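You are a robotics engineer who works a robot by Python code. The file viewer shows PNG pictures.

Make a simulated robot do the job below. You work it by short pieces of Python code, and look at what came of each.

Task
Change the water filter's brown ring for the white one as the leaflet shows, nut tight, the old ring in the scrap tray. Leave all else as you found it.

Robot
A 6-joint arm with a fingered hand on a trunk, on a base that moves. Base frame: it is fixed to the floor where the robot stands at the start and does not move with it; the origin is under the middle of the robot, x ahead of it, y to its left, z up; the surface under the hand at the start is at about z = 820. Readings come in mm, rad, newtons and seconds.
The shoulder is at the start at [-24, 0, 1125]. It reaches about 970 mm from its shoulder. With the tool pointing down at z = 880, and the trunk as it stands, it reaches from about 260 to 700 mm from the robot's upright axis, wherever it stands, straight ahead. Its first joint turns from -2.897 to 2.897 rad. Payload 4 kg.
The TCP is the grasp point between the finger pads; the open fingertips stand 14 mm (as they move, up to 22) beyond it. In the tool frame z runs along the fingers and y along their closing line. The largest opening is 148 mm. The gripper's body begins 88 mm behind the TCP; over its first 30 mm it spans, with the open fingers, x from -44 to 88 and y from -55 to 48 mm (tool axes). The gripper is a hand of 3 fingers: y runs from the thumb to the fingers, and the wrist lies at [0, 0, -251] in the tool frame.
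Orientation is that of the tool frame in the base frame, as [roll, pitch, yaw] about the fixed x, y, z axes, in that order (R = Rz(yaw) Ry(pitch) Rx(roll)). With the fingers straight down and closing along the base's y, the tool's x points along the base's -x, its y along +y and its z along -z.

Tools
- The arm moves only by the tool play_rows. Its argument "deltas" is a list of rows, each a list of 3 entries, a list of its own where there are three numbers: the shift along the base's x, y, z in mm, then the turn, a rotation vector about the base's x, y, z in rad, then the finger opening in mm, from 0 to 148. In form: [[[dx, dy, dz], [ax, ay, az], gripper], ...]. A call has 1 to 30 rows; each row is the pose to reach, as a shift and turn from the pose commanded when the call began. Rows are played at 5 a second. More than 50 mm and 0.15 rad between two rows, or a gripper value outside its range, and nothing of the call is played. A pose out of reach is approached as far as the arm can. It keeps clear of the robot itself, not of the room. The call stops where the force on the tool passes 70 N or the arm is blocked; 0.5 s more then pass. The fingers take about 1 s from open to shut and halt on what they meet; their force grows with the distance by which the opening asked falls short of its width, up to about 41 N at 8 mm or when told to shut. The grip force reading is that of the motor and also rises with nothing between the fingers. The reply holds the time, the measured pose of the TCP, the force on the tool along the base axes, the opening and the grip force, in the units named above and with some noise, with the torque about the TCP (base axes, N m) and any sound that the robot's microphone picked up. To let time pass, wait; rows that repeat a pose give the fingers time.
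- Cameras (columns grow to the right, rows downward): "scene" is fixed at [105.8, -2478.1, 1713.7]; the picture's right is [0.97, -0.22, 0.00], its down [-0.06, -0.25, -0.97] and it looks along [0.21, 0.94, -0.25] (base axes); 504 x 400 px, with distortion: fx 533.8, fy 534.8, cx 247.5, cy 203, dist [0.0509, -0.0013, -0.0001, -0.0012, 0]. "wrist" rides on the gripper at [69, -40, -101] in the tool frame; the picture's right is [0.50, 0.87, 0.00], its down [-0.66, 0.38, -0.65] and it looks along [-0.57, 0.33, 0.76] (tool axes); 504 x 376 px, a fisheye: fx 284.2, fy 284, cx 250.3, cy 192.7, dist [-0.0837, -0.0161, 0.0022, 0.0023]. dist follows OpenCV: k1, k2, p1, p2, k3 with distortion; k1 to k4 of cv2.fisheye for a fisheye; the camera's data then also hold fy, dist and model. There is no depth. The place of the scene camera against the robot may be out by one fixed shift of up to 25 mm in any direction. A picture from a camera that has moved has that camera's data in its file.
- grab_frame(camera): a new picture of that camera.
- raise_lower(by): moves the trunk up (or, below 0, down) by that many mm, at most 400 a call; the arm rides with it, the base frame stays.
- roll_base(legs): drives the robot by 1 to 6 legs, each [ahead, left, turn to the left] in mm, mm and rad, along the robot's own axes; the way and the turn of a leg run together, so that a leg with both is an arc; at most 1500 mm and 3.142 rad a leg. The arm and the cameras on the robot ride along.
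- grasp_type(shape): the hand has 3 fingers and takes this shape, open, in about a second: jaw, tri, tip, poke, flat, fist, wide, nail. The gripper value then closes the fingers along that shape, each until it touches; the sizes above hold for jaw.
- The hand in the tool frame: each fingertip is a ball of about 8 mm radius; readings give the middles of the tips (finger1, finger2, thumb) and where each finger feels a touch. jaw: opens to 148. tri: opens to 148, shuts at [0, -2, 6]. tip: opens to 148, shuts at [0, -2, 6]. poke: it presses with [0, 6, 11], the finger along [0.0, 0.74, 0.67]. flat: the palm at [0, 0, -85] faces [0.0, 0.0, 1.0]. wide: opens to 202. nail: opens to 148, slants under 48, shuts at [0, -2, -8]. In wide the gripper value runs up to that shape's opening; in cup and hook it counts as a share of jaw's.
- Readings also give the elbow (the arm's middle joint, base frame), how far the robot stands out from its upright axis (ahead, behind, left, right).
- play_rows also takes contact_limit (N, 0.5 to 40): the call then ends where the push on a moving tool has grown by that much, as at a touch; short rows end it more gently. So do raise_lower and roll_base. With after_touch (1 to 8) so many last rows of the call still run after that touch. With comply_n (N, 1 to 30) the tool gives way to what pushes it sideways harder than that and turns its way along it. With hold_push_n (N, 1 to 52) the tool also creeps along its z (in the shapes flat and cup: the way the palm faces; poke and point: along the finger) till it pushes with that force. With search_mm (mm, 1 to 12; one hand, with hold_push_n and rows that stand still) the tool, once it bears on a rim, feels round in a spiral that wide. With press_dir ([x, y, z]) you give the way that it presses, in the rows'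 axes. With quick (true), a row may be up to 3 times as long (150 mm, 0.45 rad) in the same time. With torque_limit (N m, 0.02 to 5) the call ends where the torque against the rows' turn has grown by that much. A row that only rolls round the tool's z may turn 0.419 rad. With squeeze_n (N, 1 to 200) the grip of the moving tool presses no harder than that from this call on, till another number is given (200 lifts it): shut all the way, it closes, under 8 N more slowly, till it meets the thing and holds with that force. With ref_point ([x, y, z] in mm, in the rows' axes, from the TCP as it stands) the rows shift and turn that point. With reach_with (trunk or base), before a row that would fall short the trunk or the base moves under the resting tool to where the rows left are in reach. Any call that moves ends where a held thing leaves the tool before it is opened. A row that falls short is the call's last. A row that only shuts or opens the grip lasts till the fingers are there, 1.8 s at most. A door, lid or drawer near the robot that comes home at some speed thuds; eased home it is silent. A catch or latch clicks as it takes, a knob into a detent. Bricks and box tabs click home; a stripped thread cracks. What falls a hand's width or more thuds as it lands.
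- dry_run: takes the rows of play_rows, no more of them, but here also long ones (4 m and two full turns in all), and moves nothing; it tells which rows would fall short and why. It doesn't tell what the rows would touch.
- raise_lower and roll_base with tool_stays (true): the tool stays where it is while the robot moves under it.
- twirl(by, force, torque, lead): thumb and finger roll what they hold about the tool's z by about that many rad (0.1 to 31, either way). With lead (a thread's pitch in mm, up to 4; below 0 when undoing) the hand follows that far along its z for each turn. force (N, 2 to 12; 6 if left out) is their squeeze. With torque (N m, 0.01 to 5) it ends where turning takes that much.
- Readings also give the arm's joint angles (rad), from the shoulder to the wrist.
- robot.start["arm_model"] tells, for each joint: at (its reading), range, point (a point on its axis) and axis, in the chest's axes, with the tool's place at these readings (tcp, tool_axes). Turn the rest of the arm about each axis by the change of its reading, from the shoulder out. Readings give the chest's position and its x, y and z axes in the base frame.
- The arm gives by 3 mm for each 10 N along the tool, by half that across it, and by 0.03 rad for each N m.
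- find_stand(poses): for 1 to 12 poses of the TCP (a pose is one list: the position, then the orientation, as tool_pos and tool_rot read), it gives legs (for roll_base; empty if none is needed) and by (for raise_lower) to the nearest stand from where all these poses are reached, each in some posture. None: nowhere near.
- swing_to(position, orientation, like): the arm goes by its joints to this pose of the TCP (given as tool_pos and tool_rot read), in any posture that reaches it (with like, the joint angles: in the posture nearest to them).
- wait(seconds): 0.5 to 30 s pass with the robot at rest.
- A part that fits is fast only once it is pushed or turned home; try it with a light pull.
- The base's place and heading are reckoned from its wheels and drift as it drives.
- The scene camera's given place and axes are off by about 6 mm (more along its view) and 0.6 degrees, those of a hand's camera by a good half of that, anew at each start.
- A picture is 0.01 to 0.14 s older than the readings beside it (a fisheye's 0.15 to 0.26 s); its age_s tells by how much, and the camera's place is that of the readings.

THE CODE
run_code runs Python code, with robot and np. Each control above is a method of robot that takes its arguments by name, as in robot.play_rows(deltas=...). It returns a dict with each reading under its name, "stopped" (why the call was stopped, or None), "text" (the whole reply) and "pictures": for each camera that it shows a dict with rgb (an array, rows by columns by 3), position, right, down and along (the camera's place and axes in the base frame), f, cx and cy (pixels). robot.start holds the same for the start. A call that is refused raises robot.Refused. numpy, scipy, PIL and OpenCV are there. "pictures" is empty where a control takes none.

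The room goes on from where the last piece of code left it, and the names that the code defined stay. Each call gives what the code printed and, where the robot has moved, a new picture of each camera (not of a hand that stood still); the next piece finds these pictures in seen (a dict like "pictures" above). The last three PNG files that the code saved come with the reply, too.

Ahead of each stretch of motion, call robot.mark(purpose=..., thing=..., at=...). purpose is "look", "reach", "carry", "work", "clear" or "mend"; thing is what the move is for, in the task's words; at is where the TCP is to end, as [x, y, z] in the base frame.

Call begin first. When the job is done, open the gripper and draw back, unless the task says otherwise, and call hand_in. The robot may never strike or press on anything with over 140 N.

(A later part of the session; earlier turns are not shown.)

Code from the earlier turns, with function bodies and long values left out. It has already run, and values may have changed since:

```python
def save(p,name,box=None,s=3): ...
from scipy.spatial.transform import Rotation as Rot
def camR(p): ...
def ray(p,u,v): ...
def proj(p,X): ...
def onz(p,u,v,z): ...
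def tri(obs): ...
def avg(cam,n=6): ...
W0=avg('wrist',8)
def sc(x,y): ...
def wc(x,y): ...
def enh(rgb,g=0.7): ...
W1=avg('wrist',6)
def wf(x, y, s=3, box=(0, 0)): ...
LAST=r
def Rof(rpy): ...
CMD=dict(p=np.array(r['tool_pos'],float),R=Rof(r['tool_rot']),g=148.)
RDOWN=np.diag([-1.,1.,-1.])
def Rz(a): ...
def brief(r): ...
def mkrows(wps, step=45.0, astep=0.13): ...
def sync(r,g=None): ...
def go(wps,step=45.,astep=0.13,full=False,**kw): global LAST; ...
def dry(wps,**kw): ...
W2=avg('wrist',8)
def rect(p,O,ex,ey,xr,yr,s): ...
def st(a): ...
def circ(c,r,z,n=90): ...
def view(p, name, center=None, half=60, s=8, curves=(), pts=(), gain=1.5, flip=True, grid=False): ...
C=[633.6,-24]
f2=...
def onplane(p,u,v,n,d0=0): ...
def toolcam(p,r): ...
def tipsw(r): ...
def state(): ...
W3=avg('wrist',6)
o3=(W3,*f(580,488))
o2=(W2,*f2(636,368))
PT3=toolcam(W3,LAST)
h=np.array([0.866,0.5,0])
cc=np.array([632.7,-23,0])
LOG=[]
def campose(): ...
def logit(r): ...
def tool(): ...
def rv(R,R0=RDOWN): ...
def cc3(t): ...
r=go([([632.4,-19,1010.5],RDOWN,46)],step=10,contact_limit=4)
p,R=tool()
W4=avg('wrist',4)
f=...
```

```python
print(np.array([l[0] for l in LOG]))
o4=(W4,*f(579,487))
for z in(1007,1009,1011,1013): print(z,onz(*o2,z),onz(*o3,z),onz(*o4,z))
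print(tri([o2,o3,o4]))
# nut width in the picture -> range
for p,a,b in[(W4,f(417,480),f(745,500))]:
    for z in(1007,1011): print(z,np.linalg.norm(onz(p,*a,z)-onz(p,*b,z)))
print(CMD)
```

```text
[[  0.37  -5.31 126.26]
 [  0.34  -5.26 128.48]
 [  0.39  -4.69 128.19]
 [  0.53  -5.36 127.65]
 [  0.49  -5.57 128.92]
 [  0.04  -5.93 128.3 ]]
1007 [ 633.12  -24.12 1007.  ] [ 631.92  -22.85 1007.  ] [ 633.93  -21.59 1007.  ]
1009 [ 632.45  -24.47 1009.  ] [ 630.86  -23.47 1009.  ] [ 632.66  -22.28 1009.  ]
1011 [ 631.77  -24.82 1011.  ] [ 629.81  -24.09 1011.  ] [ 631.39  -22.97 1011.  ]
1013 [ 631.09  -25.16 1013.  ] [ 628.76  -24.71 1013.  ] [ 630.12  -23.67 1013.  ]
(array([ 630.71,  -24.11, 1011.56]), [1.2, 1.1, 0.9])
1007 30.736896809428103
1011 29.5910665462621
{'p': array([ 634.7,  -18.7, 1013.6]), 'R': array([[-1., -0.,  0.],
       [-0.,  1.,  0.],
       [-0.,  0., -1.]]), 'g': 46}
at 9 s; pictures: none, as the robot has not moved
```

```python
def held(r,pr=True):
    logit(r); p,R=tool(); c,rad=cc3(r['fingertips']); w=p+R@c
    w2=np.array(r['tool_pos'])+Rof(r['tool_rot'])@c
    if pr: print('   tool(cam)',p,'rot',rv(R)*1000,'| tips centre',c,'r',round(rad,2),'| world',w,'by reading',w2)
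    return w
robot.mark(purpose="reach",thing="nut",at=[631.8,-23.3,1015])
r=go([([631.8,-23.3,1015],None,40),(None,None,0)],squeeze_n=8)
held(r)
W5=avg('wrist',4)
f=view(W5,'a.png',[631.2,-23.8,1008],(120,100),5,curves=[circ([631.2,-23.8],15,1011),circ([631.2,-23.8],29,999)],pts=list(tipsw(r)))
```

```text
stop: None | t 10.5 pos [631.8, -24.7, 1014.4] rot [3.135, 0.003, -3.14] F [0.1, -1.9, 0.0] M [-0.02, -0.05, 0.04] open 28.7 gf 7.6
   tips [[17.7, 11.0, 3.8], [-18.4, 9.8, 3.2], [-0.7, -18.9, 5.4]] {'touch': [[13.5, 6.0, 4.8], [-14.1, 5.5, 4.4], [0.0, -14.0, 5.1]], "joints allow a turn about the tool's z of": [4.712, -1.222]}
   tool(cam) [ 632.19  -25.14 1015.01] rot [ 6.29 -3.86  1.27] | tips centre [-0.05  1.31  4.13] r 20.22 | world [ 632.25  -23.8  1010.88] by reading [ 631.86  -23.36 1010.28]
at 11 s; pictures: scene, wrist, a.png
```

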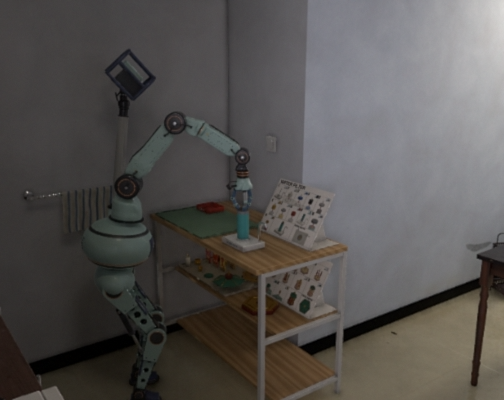

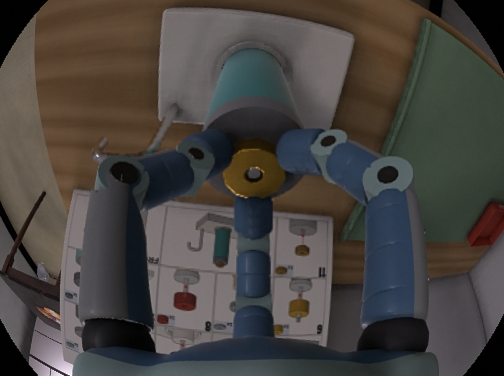

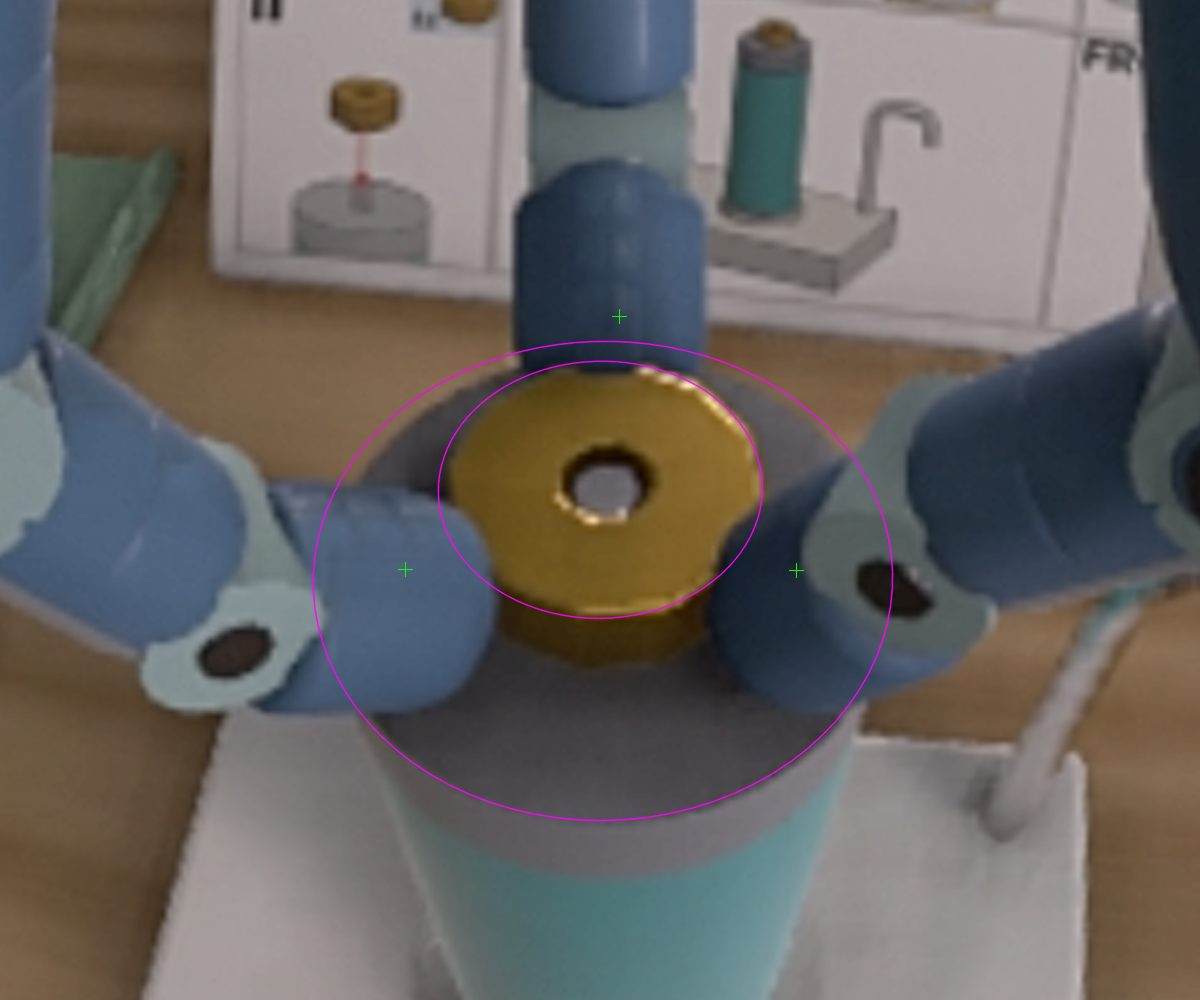

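```python
robot.mark(purpose="work",thing="nut",at=[632,-24,1016])
r=robot.twirl(by=-6.3,force=8,lead=-1.5); LAST=r; print(r['text'])
held(r)
W6=avg('wrist',4)
f=view(W6,'a.png',[631.2,-23.8,1008],(120,100),5,curves=[circ([631.2,-23.8],15,1011),circ([631.2,-23.8],29,999)],pts=list(tipsw(r)))
```

```text
time_s: 42.4
tool_pos: [631.9, -24.8, 1016.6]
tool_rot: [-3.141, 0.0, -3.11]
ft_force: [-0.3, -0.4, -0.5]
mean force: [-0.31, 0.33, -0.52]
moment: [0.02, 0.02, 0.01]
opening: 38.4
gripper_force: 0.1
shape: tip
fingertips: [[23.8, 13.9, 6.3], [-23.0, 13.8, 6.1], [-0.2, -28.3, 6.2]]
joint angles: [0.208, 0.436, 0.0, 1.573, 0.03, 1.004, -1.833]
elbow: [326.7, 45.9, 1419.9]
trunk travel left (down, up): [-275.0, 42.0]
robot x, y, heading: [127.2, 89.4, -0.01]
stands out: [571.0, 278.0, 330.0, 260.0]
chest position: [69.5, 87.9, 1127.9]
chest axes: [[0.9912, -0.0084, -0.1322], [0.0084, 1.0, 0.0], [0.1322, -0.0011, 0.9912]]
fingers rolled: -6.301
strokes: 3
   tool(cam) [ 631.85  -24.35 1016.23] rot [-1.76  1.72 31.82] | tips centre [ 0.43 -0.73  6.2 ] r 27.57 | world [ 631.43  -25.11 1010.03] by reading [ 631.49  -25.55 1010.4 ]
at 42 s; pictures: scene, wrist, a.png
```

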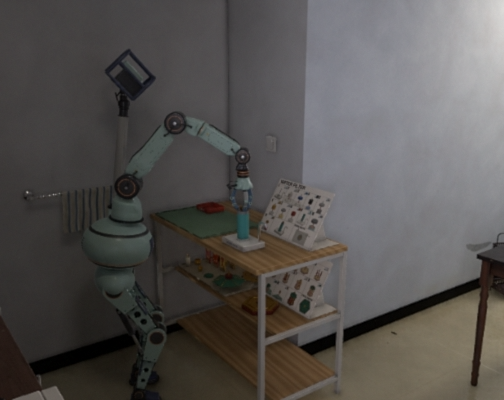

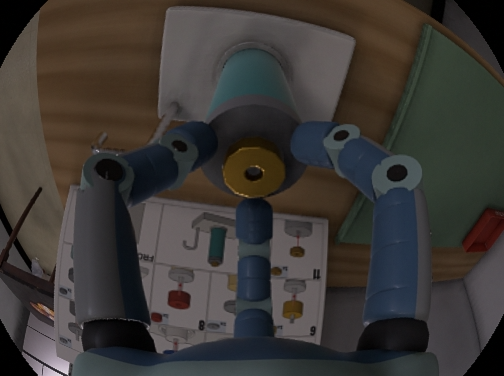

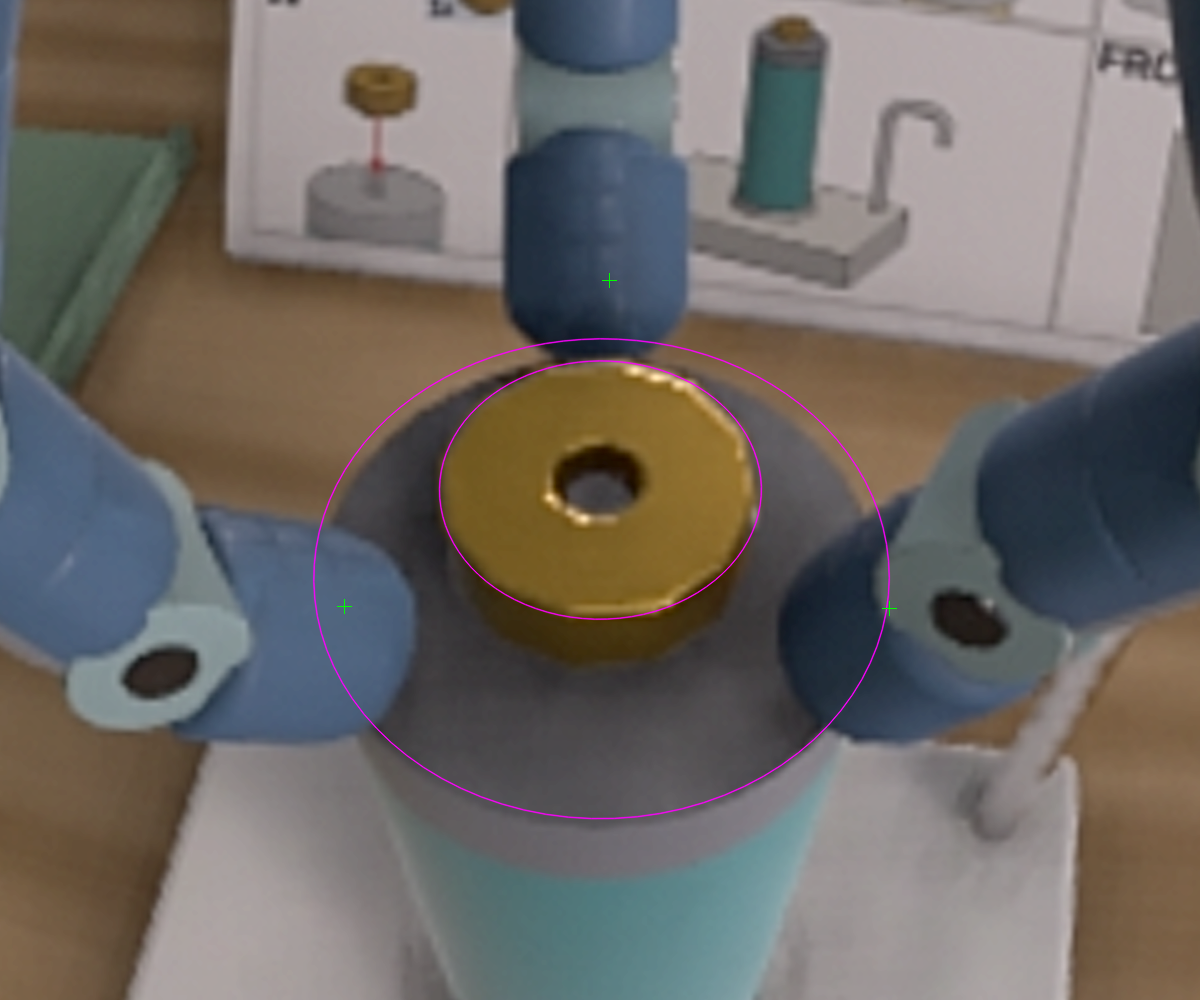

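```python
r=robot.twirl(by=-31,force=8,lead=-1.0); LAST=r; print(r['text'])
held(r)
W7=avg('wrist',4)
f=view(W7,'a.png',[631.2,-23.8,1008],(120,100),5,curves=[circ([631.2,-23.8],15,1011),circ([631.2,-23.8],29,999)],pts=list(tipsw(r)))
```

```text
time_s: 113.0
tool_pos: [631.5, -24.7, 1017.4]
tool_rot: [-3.136, 0.012, -2.414]
ft_force: [-0.6, 0.7, 0.3]
mean force: [0.02, 0.16, 0.01]
moment: [0.0, 0.03, 0.03]
opening: 32.4
gripper_force: 0.1
shape: tip
fingertips: [[21.2, 12.9, 6.0], [-21.4, 12.2, 6.4], [-0.4, -24.0, 5.7]]
joint angles: [0.213, 0.426, 0.0, 1.588, 0.042, 0.988, -2.539]
elbow: [325.0, 45.5, 1423.3]
trunk travel left (down, up): [-275.0, 42.0]
robot x, y, heading: [127.2, 89.4, -0.01]
stands out: [560.0, 278.0, 330.0, 260.0]
chest position: [69.5, 87.9, 1127.9]
chest axes: [[0.9912, -0.0084, -0.1322], [0.0084, 1.0, 0.0], [0.1322, -0.0011, 0.9912]]
fingers rolled: -16.406
strokes: 6
   tool(cam) [ 631.83  -24.53 1017.34] rot [  0.17 -12.31 727.66] | tips centre [0.1  0.48 6.03] r 24.49 | world [ 631.51  -24.21 1011.31] by reading [ 631.18  -24.38 1011.36]
at 113 s; pictures: scene, wrist, a.png
```

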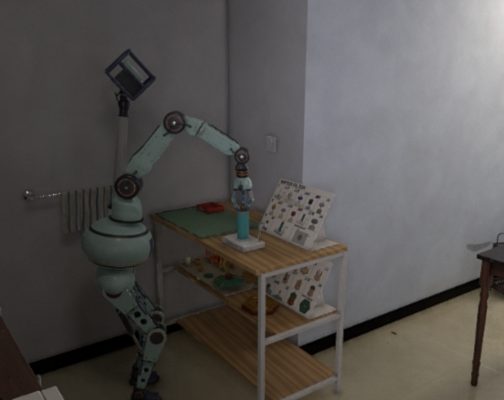

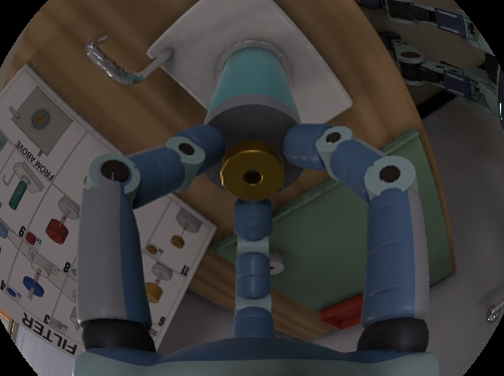

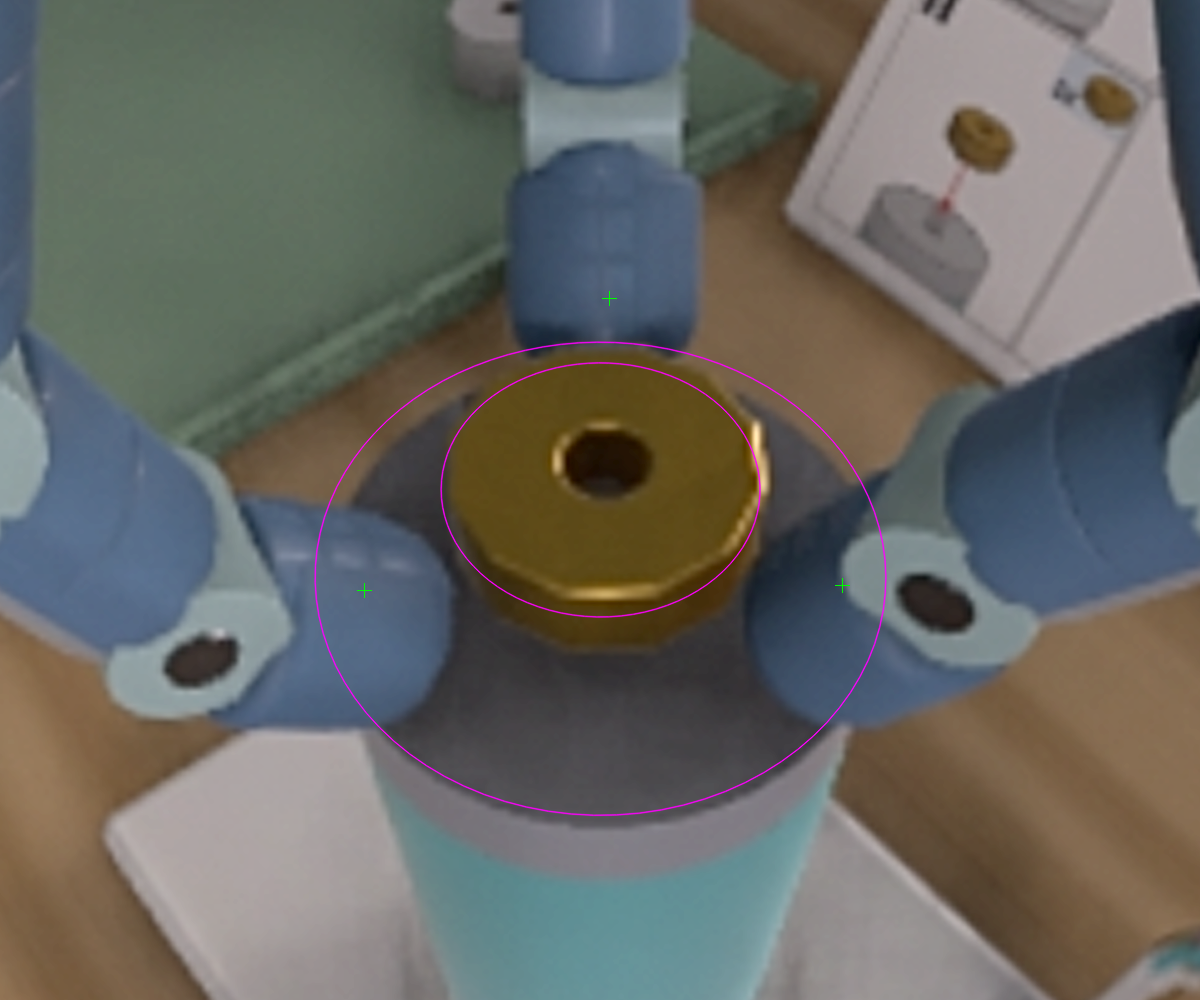

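```python
print(LAST['stopped'])
r=robot.twirl(by=-31,force=7,lead=-1.0); LAST=r; print(r['stopped'],r['text'])
held(r)
W7=avg('wrist',4)
f=view(W7,'a.png',[631.2,-23.8,1008],(120,100),5,curves=[circ([631.2,-23.8],15,1011),circ([631.2,-23.8],29,999)],pts=list(tipsw(r)))
```

```text
None
it has come off its thread and is still held time_s: 130.3
tool_pos: [631.9, -24.8, 1023.5]
tool_rot: [-3.141, 0.009, -2.416]
ft_force: [-0.7, -0.2, -1.0]
moment: [-0.02, 0.02, -0.02]
opening: 25.0
gripper_force: 5.0
shape: tip
fingertips: [[16.7, 11.3, 6.7], [-18.1, 10.2, 4.3], [0.2, -19.9, 6.3]]
touch: [[13.2, 6.5, 6.0], [-13.0, 6.6, 5.1], [-0.5, -14.1, 6.2]]
joint angles: [0.213, 0.424, 0.0, 1.574, 0.042, 1.007, -2.539]
elbow: [325.2, 44.5, 1419.6]
trunk travel left (down, up): [-275.0, 42.0]
robot x, y, heading: [127.1, 89.4, -0.01]
stands out: [560.0, 278.0, 330.0, 260.0]
chest position: [69.5, 87.9, 1127.9]
chest axes: [[0.9912, -0.0084, -0.1322], [0.0085, 1.0, 0.0], [0.1322, -0.0011, 0.9912]]
fingers rolled: -3.142
strokes: 2
stopped: it has come off its thread and is still held
   tool(cam) [ 631.8   -24.56 1023.78] rot [  3.22 -11.62 725.12] | tips centre [-0.37  0.37  5.77] r 20.27 | world [ 631.89  -24.   1018.02] by reading [ 631.98  -24.25 1017.74]
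at 130 s; pictures: scene, wrist, a.png
```

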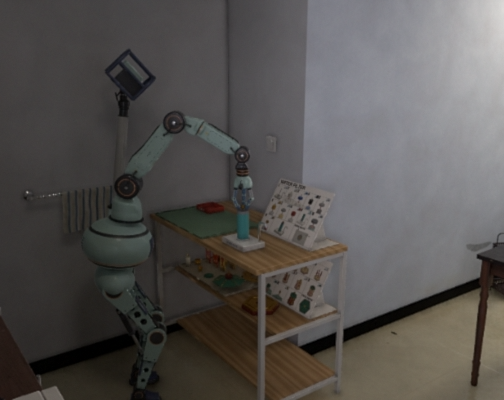

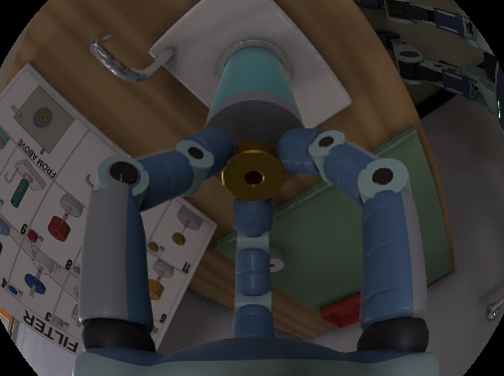

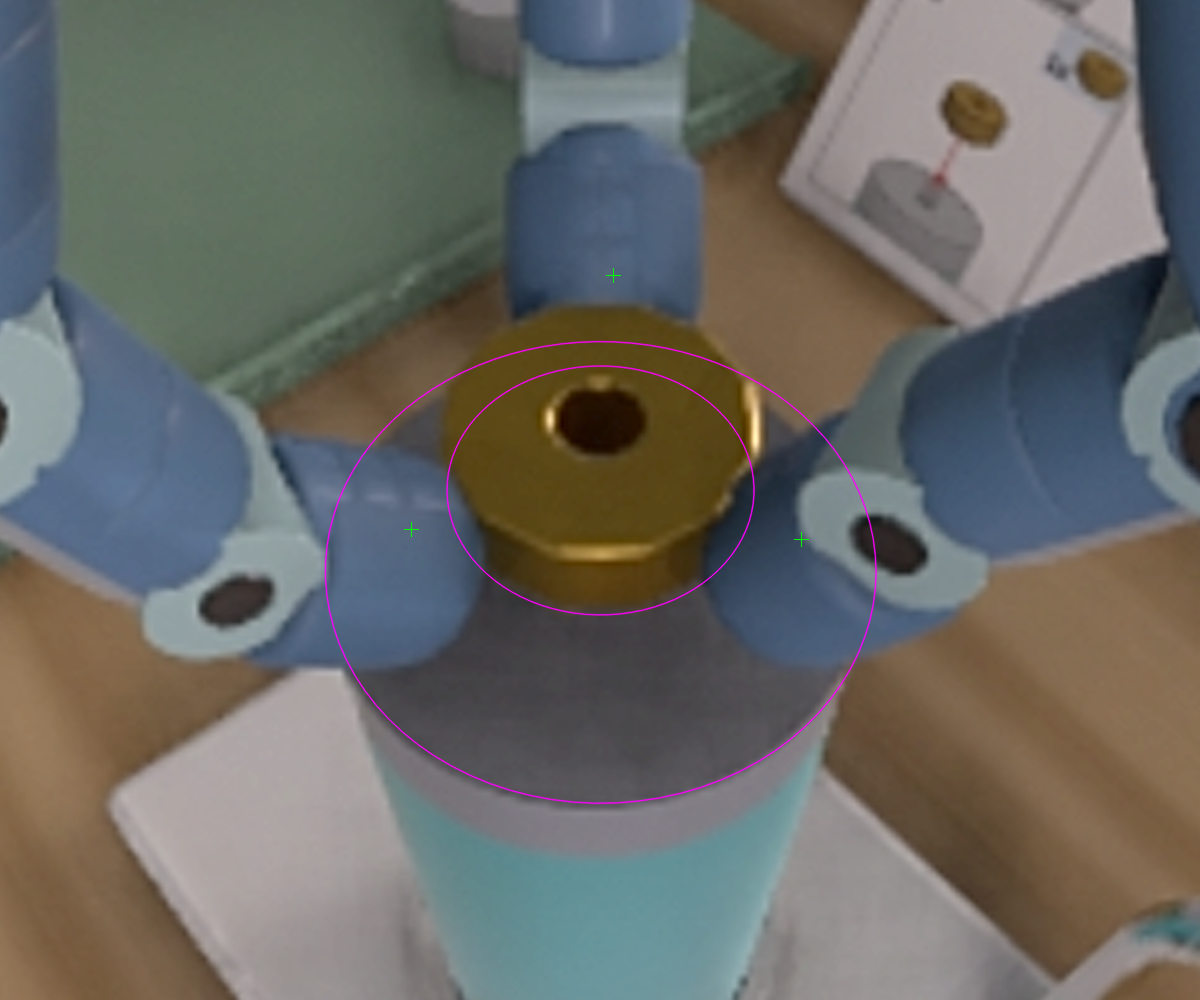

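```python
U=np.array([0.930,0.367]); V=np.array([-0.367,0.930])
def uv(u,v): return u*U+v*V
SP=dict(nut=uv(515,0),cap=uv(635,0),black=uv(515,100),yellow=uv(635,115),red=uv(515,200),tube=uv(545,345))
print(SP)
ROD=np.array([631.8,-24.0])
def arc(p0,p1,ztop,r0=35,r1=60,step=42,R0=None,R1=None,g0=None,g1=None,gf=(0,1)):
    # waypoints: up from p0, over at ztop, down to p1, with rounded corners and eased ends
    p0=np.array(p0,float);p1=np.array(p1,float)
    a=np.array([*p0[:2],max(ztop,p0[2])]); b=np.array([*p1[:2],max(ztop,p1[2])]); L=np.linalg.norm(b-a); e=(b-a)/max(L,1e-6)
    h0=min(r0,a[2]-p0[2]); h1=min(r1,b[2]-p1[2]); w0=min(max(r0,h0)*1.5,L/2); w1=min(max(r1,h1)*1.5,L/2)
    t=np.linspace(0,1,30)[:,None]; bz=lambda A,B,C:(1-t)**2*A+2*t*(1-t)*B+t**2*C
    pts=np.vstack([p0,bz(a-[0,0,h0],a,a+e*w0),bz(b-e*w1,b,b-[0,0,h1]),p1])
    s=np.r_[0,np.cumsum(np.linalg.norm(np.diff(pts,axis=0),axis=1))]; T=s[-1]
    R0=CMD['R'] if R0 is None else R0; R1=R0 if R1 is None else R1; w=Rot.from_matrix(R1@R0.T).as_rotvec()
    g0=CMD['g'] if g0 is None else g0; g1=g0 if g1 is None else g1
    sa=a[2]-p0[2]-h0; sb=T-(b[2]-p1[2]-h1)*0.5
    for n in range(2,31):
        k=np.arange(1,n+1); v=np.minimum(1,np.minimum(k/2.5,(n+1-k)/2.5)); ss=np.cumsum(v)/v.sum()*T
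        fr=np.clip((ss-sa)/(sb-sa),0,1)
        if np.diff(np.r_[0,ss]).max()<=step and np.diff(np.r_[0,fr]).max()*np.linalg.norm(w)<=0.128: break
    out=[]
    for si,fi in zip(ss,fr):
        p=np.array([np.interp(si,s,pts[:,j]) for j in range(3)]); gg=np.clip((si/T-gf[0])/(gf[1]-gf[0]),0,1)
        out.append((p,Rot.from_rotvec(w*fi).as_matrix()@R0,g0+(g1-g0)*gg,50))
    return out
p,R=tool(); CMD.update(p=np.array([631.9,-24.6,1023.6]),R=Rz(0.725)@RDOWN,g=0)
robot.mark(purpose="carry",thing="nut",at=[*SP['nut'],840])
r=go(arc(CMD['p'],[*SP['nut'],853],1075,R1=RDOWN),squeeze_n=8); held(r)
W8=avg('wrist',4); save(enh(W8['rgb'])[::-1,::-1].copy(),'a.png',None,2.5)
```

```text
{'nut': array([478.95, 189.  ]), 'cap': array([590.55, 233.04]), 'black': array([442.25, 282.  ]), 'yellow': array([548.35, 340.  ]), 'red': array([405.55, 375.  ]), 'tube': array([380.24, 520.87])}
stop: None | t 133.5 pos [481.4, 187.7, 852.5] rot [-3.135, 0.011, -3.14] F [-1.7, -0.9, -0.5] M [-0.02, -0.02, 0.0] open 24.3 gf 5.6
   tips [[16.9, 10.7, 5.5], [-17.2, 10.0, 6.2], [0.2, -19.9, 6.3]] {'touch': [[14.1, 7.2, 6.1], [-13.6, 6.0, 6.0], [-1.0, -14.0, 6.3]], "joints allow a turn about the tool's z of": [4.189, -1.745]}
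   tool(cam) [479.66 187.44 852.66] rot [ -6.37 -11.78   2.56] | tips centre [0.06 0.03 6.  ] r 19.93 | world [479.67 187.43 846.66] by reading [481.4  187.69 846.5 ]
at 133 s; pictures: scene, wrist, a.png
```

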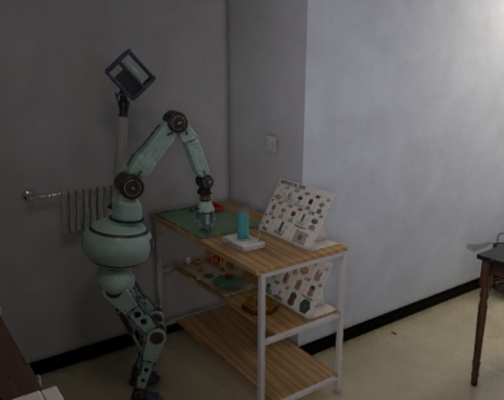

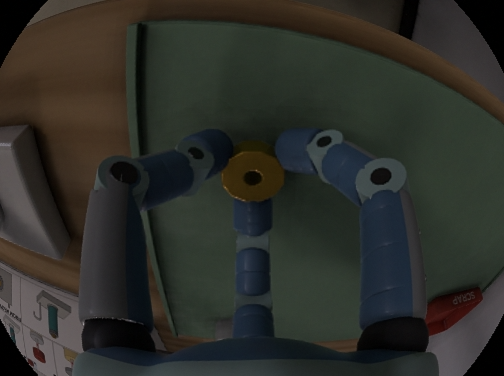

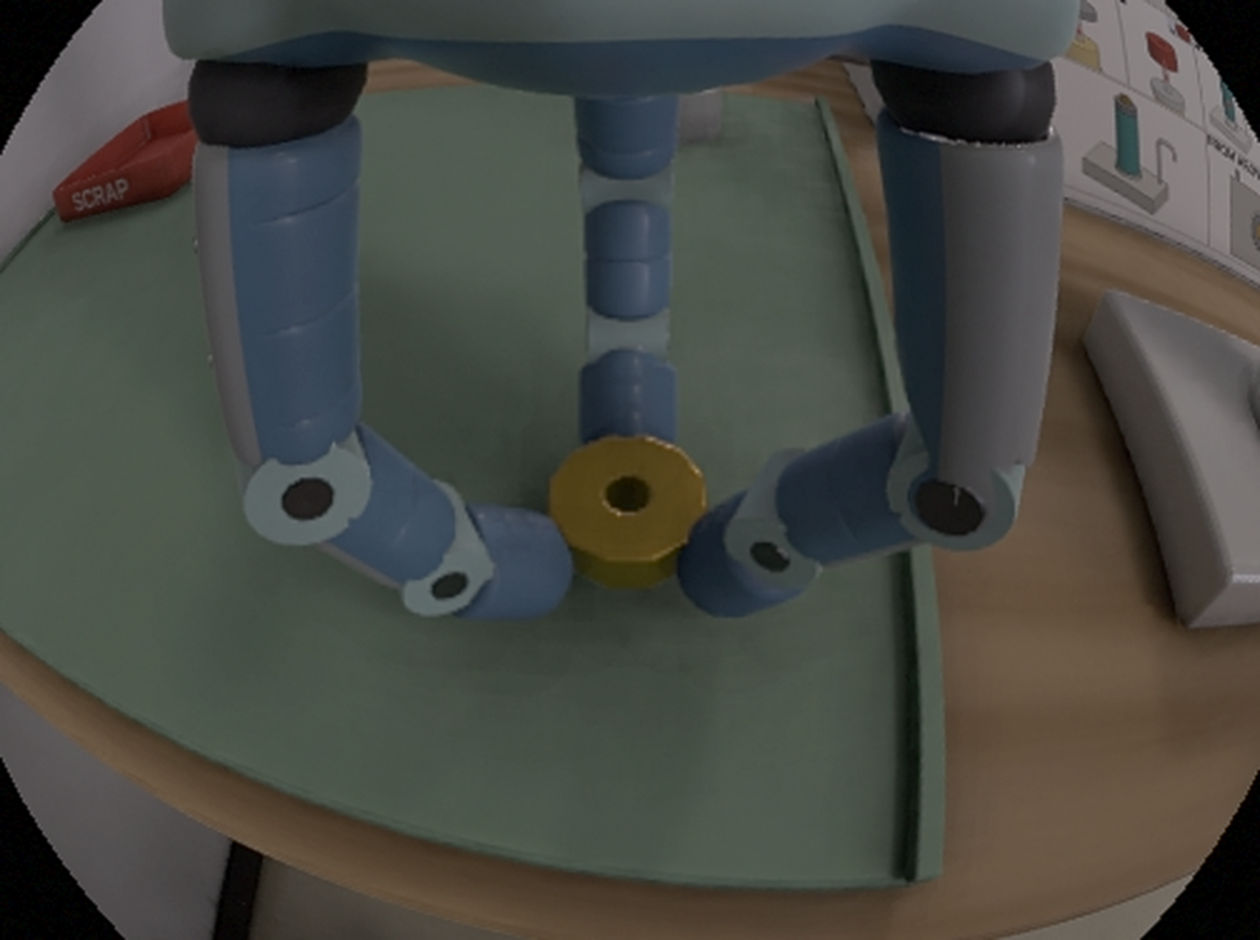

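```python
p,R=tool(); CMD['R']=R
r=go([([*SP['nut'],831],RDOWN,0)],step=6,contact_limit=2.5); held(r)
```

```text
stop: stopped in row 3: the force on the tool changed by as much as was asked; the commanded pose now lies on the row's line, as far along as the tool got | t 134.7 pos [479.3, 188.7, 844.4] rot [3.138, 0.005, -3.139] F [0.7, -0.2, 0.5] M [0.01, 0.0, -0.01] open 24.6 gf 6.5
   tips [[16.9, 10.7, 5.5], [-16.2, 9.5, 5.1], [0.2, -19.9, 6.3]] {'touch': [[12.9, 7.0, 7.2], [-12.7, 6.2, 5.6], [0.3, -15.3, 5.9]], "joints allow a turn about the tool's z of": [4.189, -1.745], 'stopped in row 3': "the force on the tool changed by as much as was asked; the commanded pose now lies on the row's line, as far along as the tool got"}
   tool(cam) [480.55 189.   845.28] rot [ 4.7  -7.88  0.91] | tips centre [ 0.73 -0.33  5.63] r 19.58 | world [479.87 188.7  839.64] by reading [478.6  188.39 838.76]
at 135 s; pictures: scene, wrist
```

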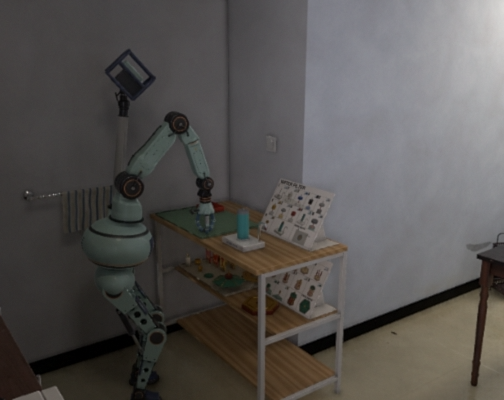

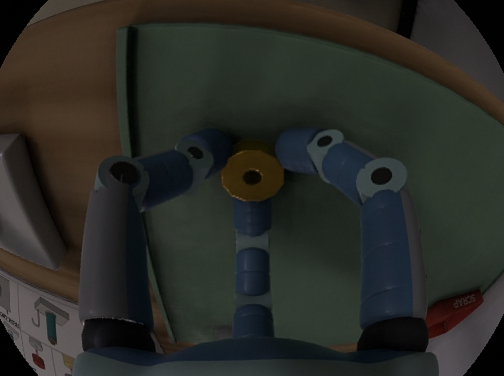

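```python
W9=avg('wrist',8)
fa=view(W9,'a.png',(125,40),(40,35),10,gain=2.2)
fb=view(W8,'b.png',(135,40),(40,35),10,gain=2.2)
fc=view(W9,'c.png',(252,170),(100,80),6,gain=2.5)
```

```text
at 135 s; pictures: a.png, b.png, c.png
```

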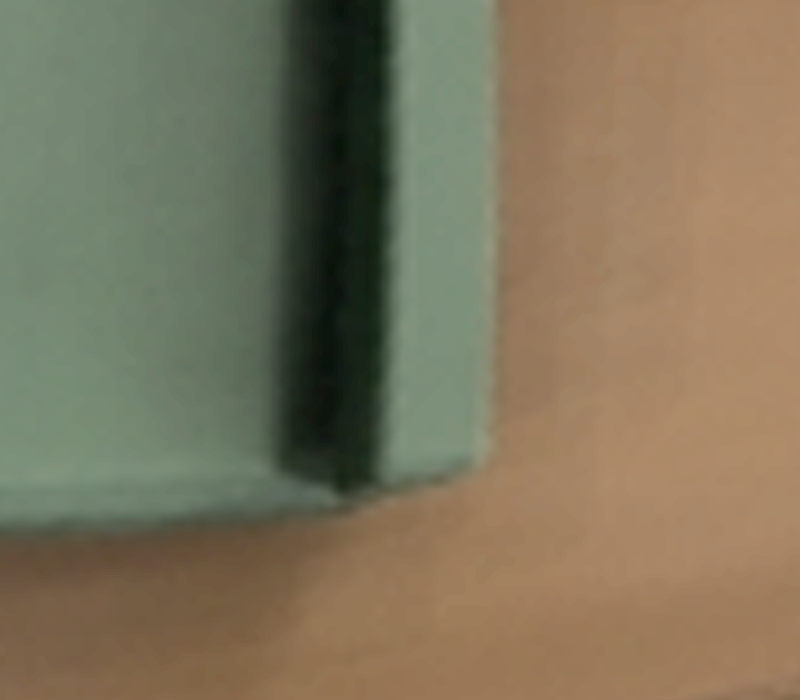

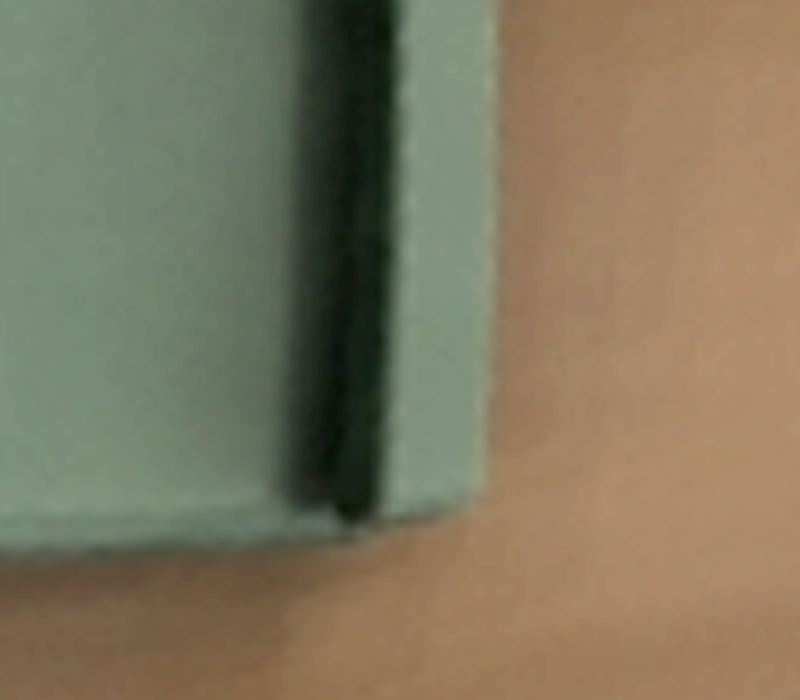

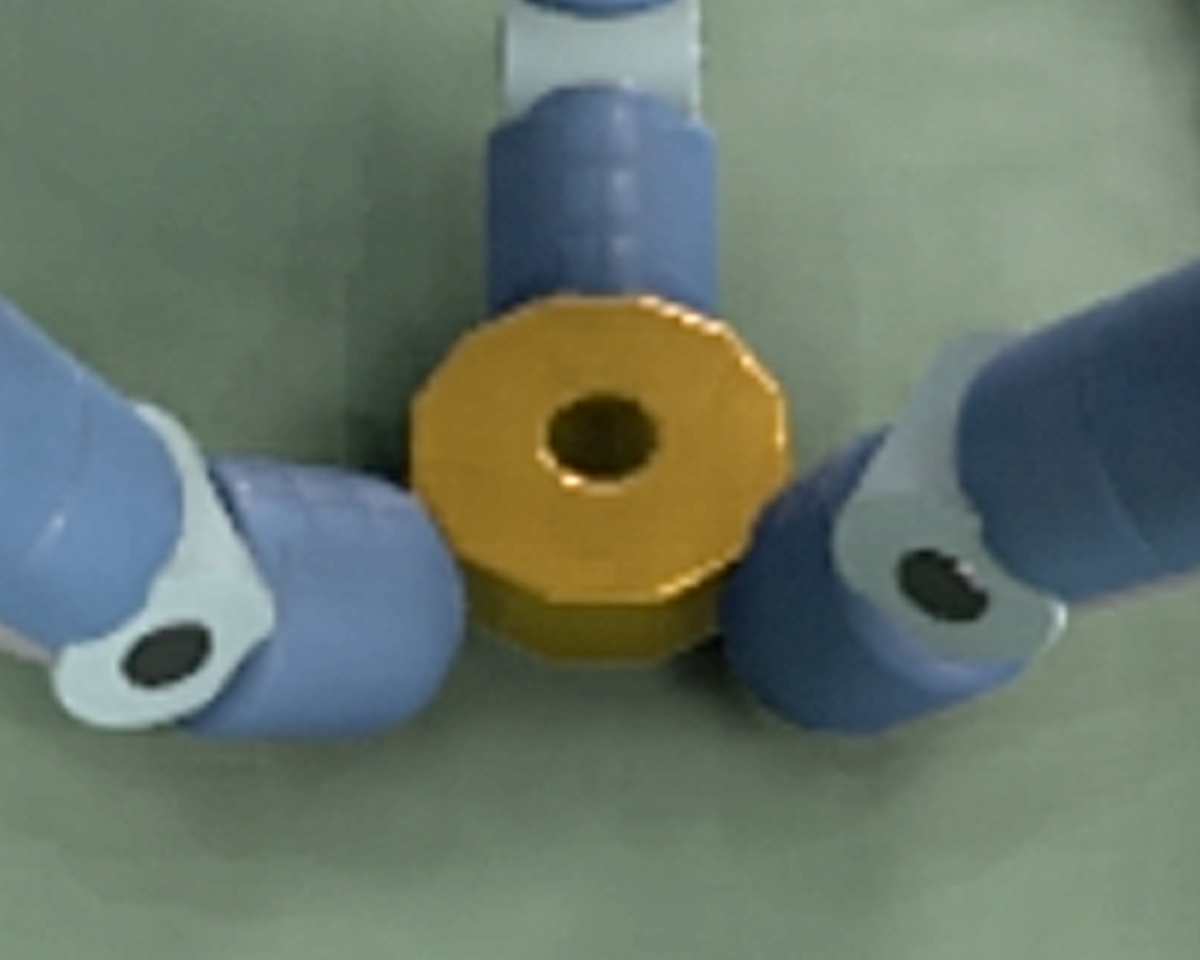

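```python
print(tri([(W9,*fa(345,492)),(W8,*fb(355,518)),(W2,*wf(333,1105)),(W0,*wc(497,177))]))
for z in (824,827,830): print(z,onz(W9,*fa(345,492),z),onz(W8,*fb(355,518),z),onz(W2,*wf(333,1105),z),onz(W0,*wc(497,177),z))
print(np.array([l[0] for l in LOG]).std(0),np.array([l[0] for l in LOG]).mean(0))
```

```text
(array([443.69, 106.13, 823.58]), [0.7, 1.4, 0.8, 1.4])
824 [444.09 105.78 824.  ] [442.81 105.06 824.  ] [444.58 106.18 824.  ] [443.08 107.53 824.  ]
827 [443.27 106.83 827.  ] [442.03 106.06 827.  ] [445.54 104.89 827.  ] [442.06 108.03 827.  ]
830 [442.45 107.89 830.  ] [441.26 107.06 830.  ] [446.51 103.59 830.  ] [441.04 108.52 830.  ]
[0.35 0.65 0.73] [  0.38  -5.5  128.06]
at 135 s; pictures: none, as the robot has not moved
```

```python
r=go([([*SP['nut'],835],RDOWN,0)],step=3,contact_limit=4); held(r)
```

```text
stop: stopped in row 2: the force on the tool changed by as much as was asked; the commanded pose now lies on the row's line, as far along as the tool got | t 135.7 pos [479.1, 188.7, 844.1] rot [3.138, 0.005, -3.139] F [0.1, 1.3, 0.3] M [-0.01, -0.01, 0.02] open 25.6 gf 7.4
   tips [[18.3, 10.1, 5.8], [-17.1, 10.0, 5.1], [0.2, -19.9, 6.3]] {'touch': [[12.8, 6.3, 6.0], [-13.2, 6.0, 5.4], [-0.5, -14.9, 6.8]], "joints allow a turn about the tool's z of": [4.189, -1.745], 'stopped in row 2': "the force on the tool changed by as much as was asked; the commanded pose now lies on the row's line, as far along as the tool got"}
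   tool(cam) [480.25 189.02 844.98] rot [ 4.07 -7.63  1.12] | tips centre [0.63 0.3  5.73] r 20.21 | world [479.66 189.35 839.24] by reading [478.5  189.02 838.36]
at 136 s; pictures: scene, wrist
```

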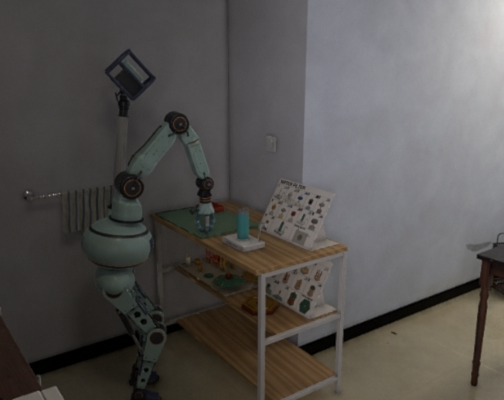

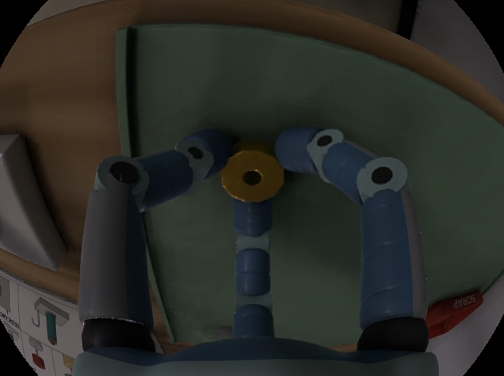

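```python
MAT=829.
PL={}  # where things were laid
def both(r):
    p,R=tool(); return (p+np.array(r['tool_pos']))/2, Rot.from_matrix([R,Rof(r['tool_rot'])]).mean().as_matrix()
PL['nut']=np.array([479.2,189.1]); 
def release(thing,g):
    robot.mark(purpose="clear",thing=thing,at=[float(x) for x in CMD['p']])
    return go([(None,None,g)])
def reach(thing,p,g,ztop,R=RDOWN,gf=(0.1,0.6),**kw):
    robot.mark(purpose="reach",thing=thing,at=[float(x) for x in p])
    r=go(arc(CMD['p'],p,ztop,R1=R,g1=g,gf=gf,**kw)); held(r); return r
def snap(center,name='a.png',half=(130,110),s=4.5,curves=(),gain=1.5,n=4,pts=()):
    p=avg('wrist',n); f=view(p,name,center,half,s,curves=curves,gain=gain,pts=pts); return p,f
release('nut',44)
p,R=tool(); CMD['R']=Rot.from_matrix([R,CMD['R']]).mean().as_matrix()
r=reach('cap',[ROD[0]+0.4,ROD[1]+0.4,999],78,1075,r0=60,r1=35)
W10,f=snap([*ROD,999],curves=[circ(ROD,29,999)],pts=[[*ROD,1009]])
```

```text
stop: None | t 137.1 pos [479.0, 188.7, 844.2] rot [3.139, 0.008, -3.139] F [0.2, 0.1, 0.6] M [0.01, -0.02, -0.03] open 44.1 gf 0.1
   tips [[25.4, 15.0, 5.7], [-26.6, 15.6, 5.7], [0.1, -30.1, 6.7]] {'mean force': [0.24, 0.03, 0.67], "joints allow a turn about the tool's z of": [4.189, -1.745]}
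stop: None | t 140.5 pos [630.3, -24.1, 1000.4] rot [-3.139, 0.0, -3.139] F [-0.4, 0.4, 0.7] M [-0.01, 0.0, -0.03] open 76.9 gf 0.0
   tips [[40.8, 23.5, 6.7], [-39.8, 22.4, 5.6], [-0.3, -47.5, 6.1]] {"joints allow a turn about the tool's z of": [4.712, -1.222]}
   tool(cam) [ 630.58  -24.79 1001.15] rot [-0.76  0.72  1.33] | tips centre [ 0.82 -0.75  6.13] r 46.76 | world [629.75 -25.55 995.02] by reading [629.48 -24.87 994.27]
at 140 s; pictures: scene, wrist, a.png
```

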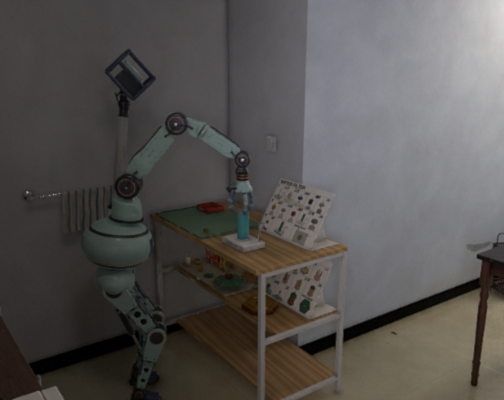

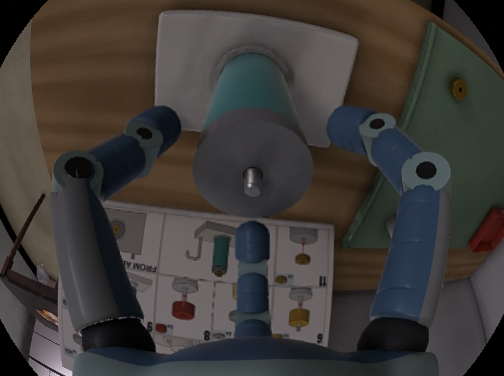

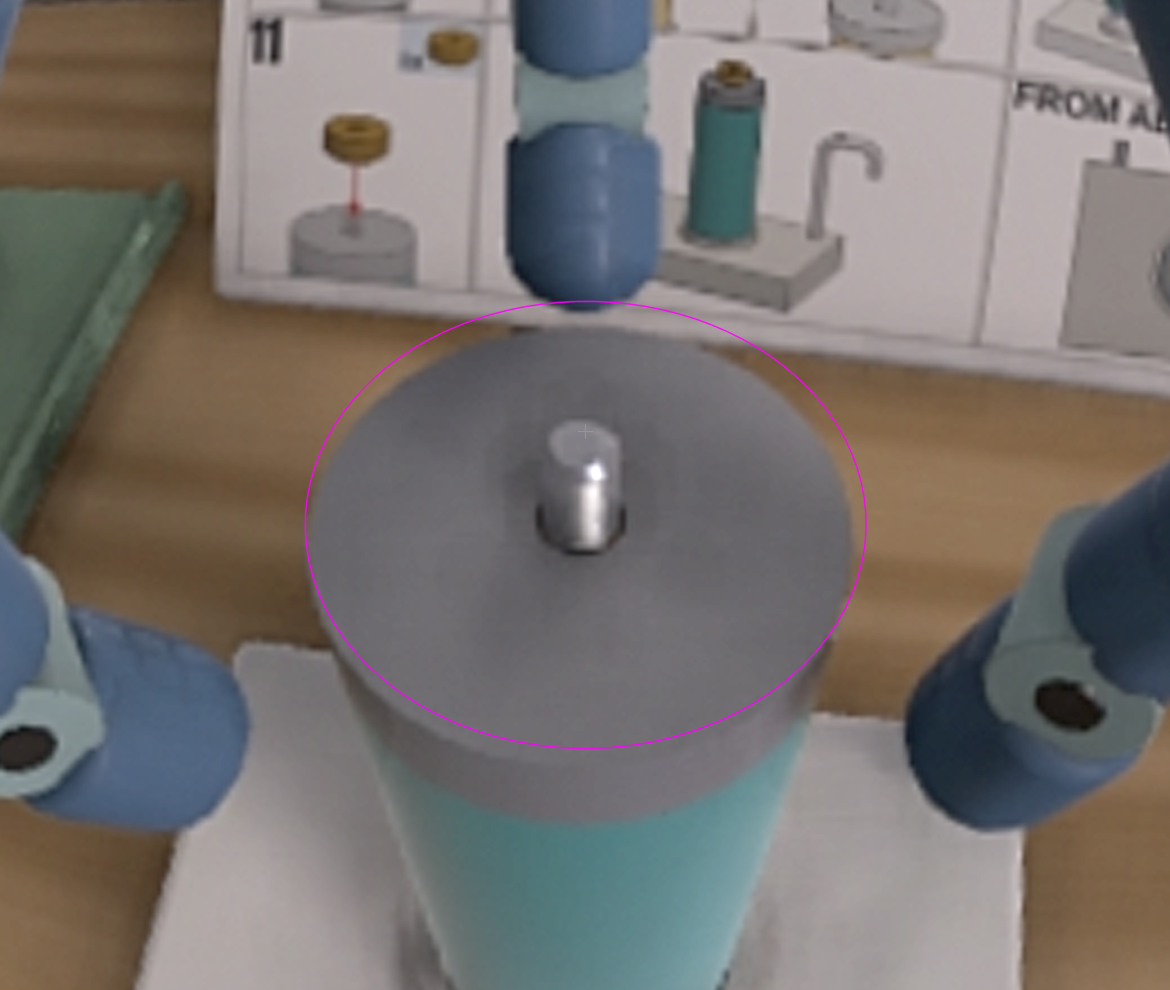

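```python
from scipy.optimize import least_squares
o_rodtop=(W10,*f(582,445)); o_caphole=(W10,*f(581,518))
fn=view(W10,'b.png',(458,89),20,20,gain=2)
f5=view(W5,'c.png',[631.2,-23.8,1008],(120,100),5); o5=(W5,*f5(606,484))
f7=view(W7,'c.png',[631.2,-23.8,1008],(120,100),5)
def fix(p,x):
    q=dict(p); Rc=camR(p).T; R2=Rc@Rot.from_rotvec(np.array(x[3:6])*1e-3).as_matrix()
    q['position']=np.array(p['position'])+Rc@np.array(x[:3]); q['right'],q['down'],q['along']=R2.T; return q
OBS=[('nut',o2),('nut',o3),('nut',o4),('nut',o5),('rodtop',o_rodtop),('hole',o_caphole),
 ('ring',(W1,*wf(959,680))),('ring',(W2,*wf(365,563))),('ring',(W0,*wc(598,632))),
 ('corner',(W9,*fa(345,492))),('corner',(W8,*fb(355,518))),('corner',(W2,*wf(333,1105))),('corner',(W0,*wc(497,177))),
 ('nutmat',(W10,458.3,89.5))]
def res(x):
    P=dict(nut=[*ROD,x[6]],rodtop=[*ROD,x[7]],hole=[*ROD,999],ring=x[8:11],corner=[x[11],x[12],829],nutmat=[*PL['nut'],829+x[6]-999])
    out=[]
    for k,(p,u,v) in OBS:
        o,d=ray(fix(p,x),u,v); e=np.array(P[k])-o; s=np.hypot(0.7,np.linalg.norm(e)*0.003)*(2 if p is W0 else 1)
        out+=list(np.cross(e,d)/s)
    return np.r_[out,np.array(x[:3])/[2.5,2.5,4],np.array(x[3:6])/6]
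s=least_squares(res,[0,0,0,0,0,0,1011,1009,703,293,853,444,106]); print(s.x,s.cost); XC=s.x[:6].copy()
print(np.round(np.linalg.norm(s.fun[:-6].reshape(-1,3),axis=1),1))
Wf=fix(W10,XC)
f=view(Wf,'a.png',[*ROD,999],(130,110),4.5,curves=[circ(ROD,29,999),circ(ROD,29,984),circ(ROD,4,s.x[7]-1),circ(ROD,4.7,999),circ(ROD,37,862)],pts=list(tipsw(r)))
```

```text
[  -0.96    1.99   -4.42    0.2     4.91   -0.74 1012.09 1009.87  700.69
  293.2   854.86  442.46  104.74] 6.841237320801786
[1.  1.3 1.6 0.7 0.1 0.9 0.1 0.  0.3 0.8 1.  0.4 1.  1.2]
at 140 s; pictures: b.png, c.png, a.png
```

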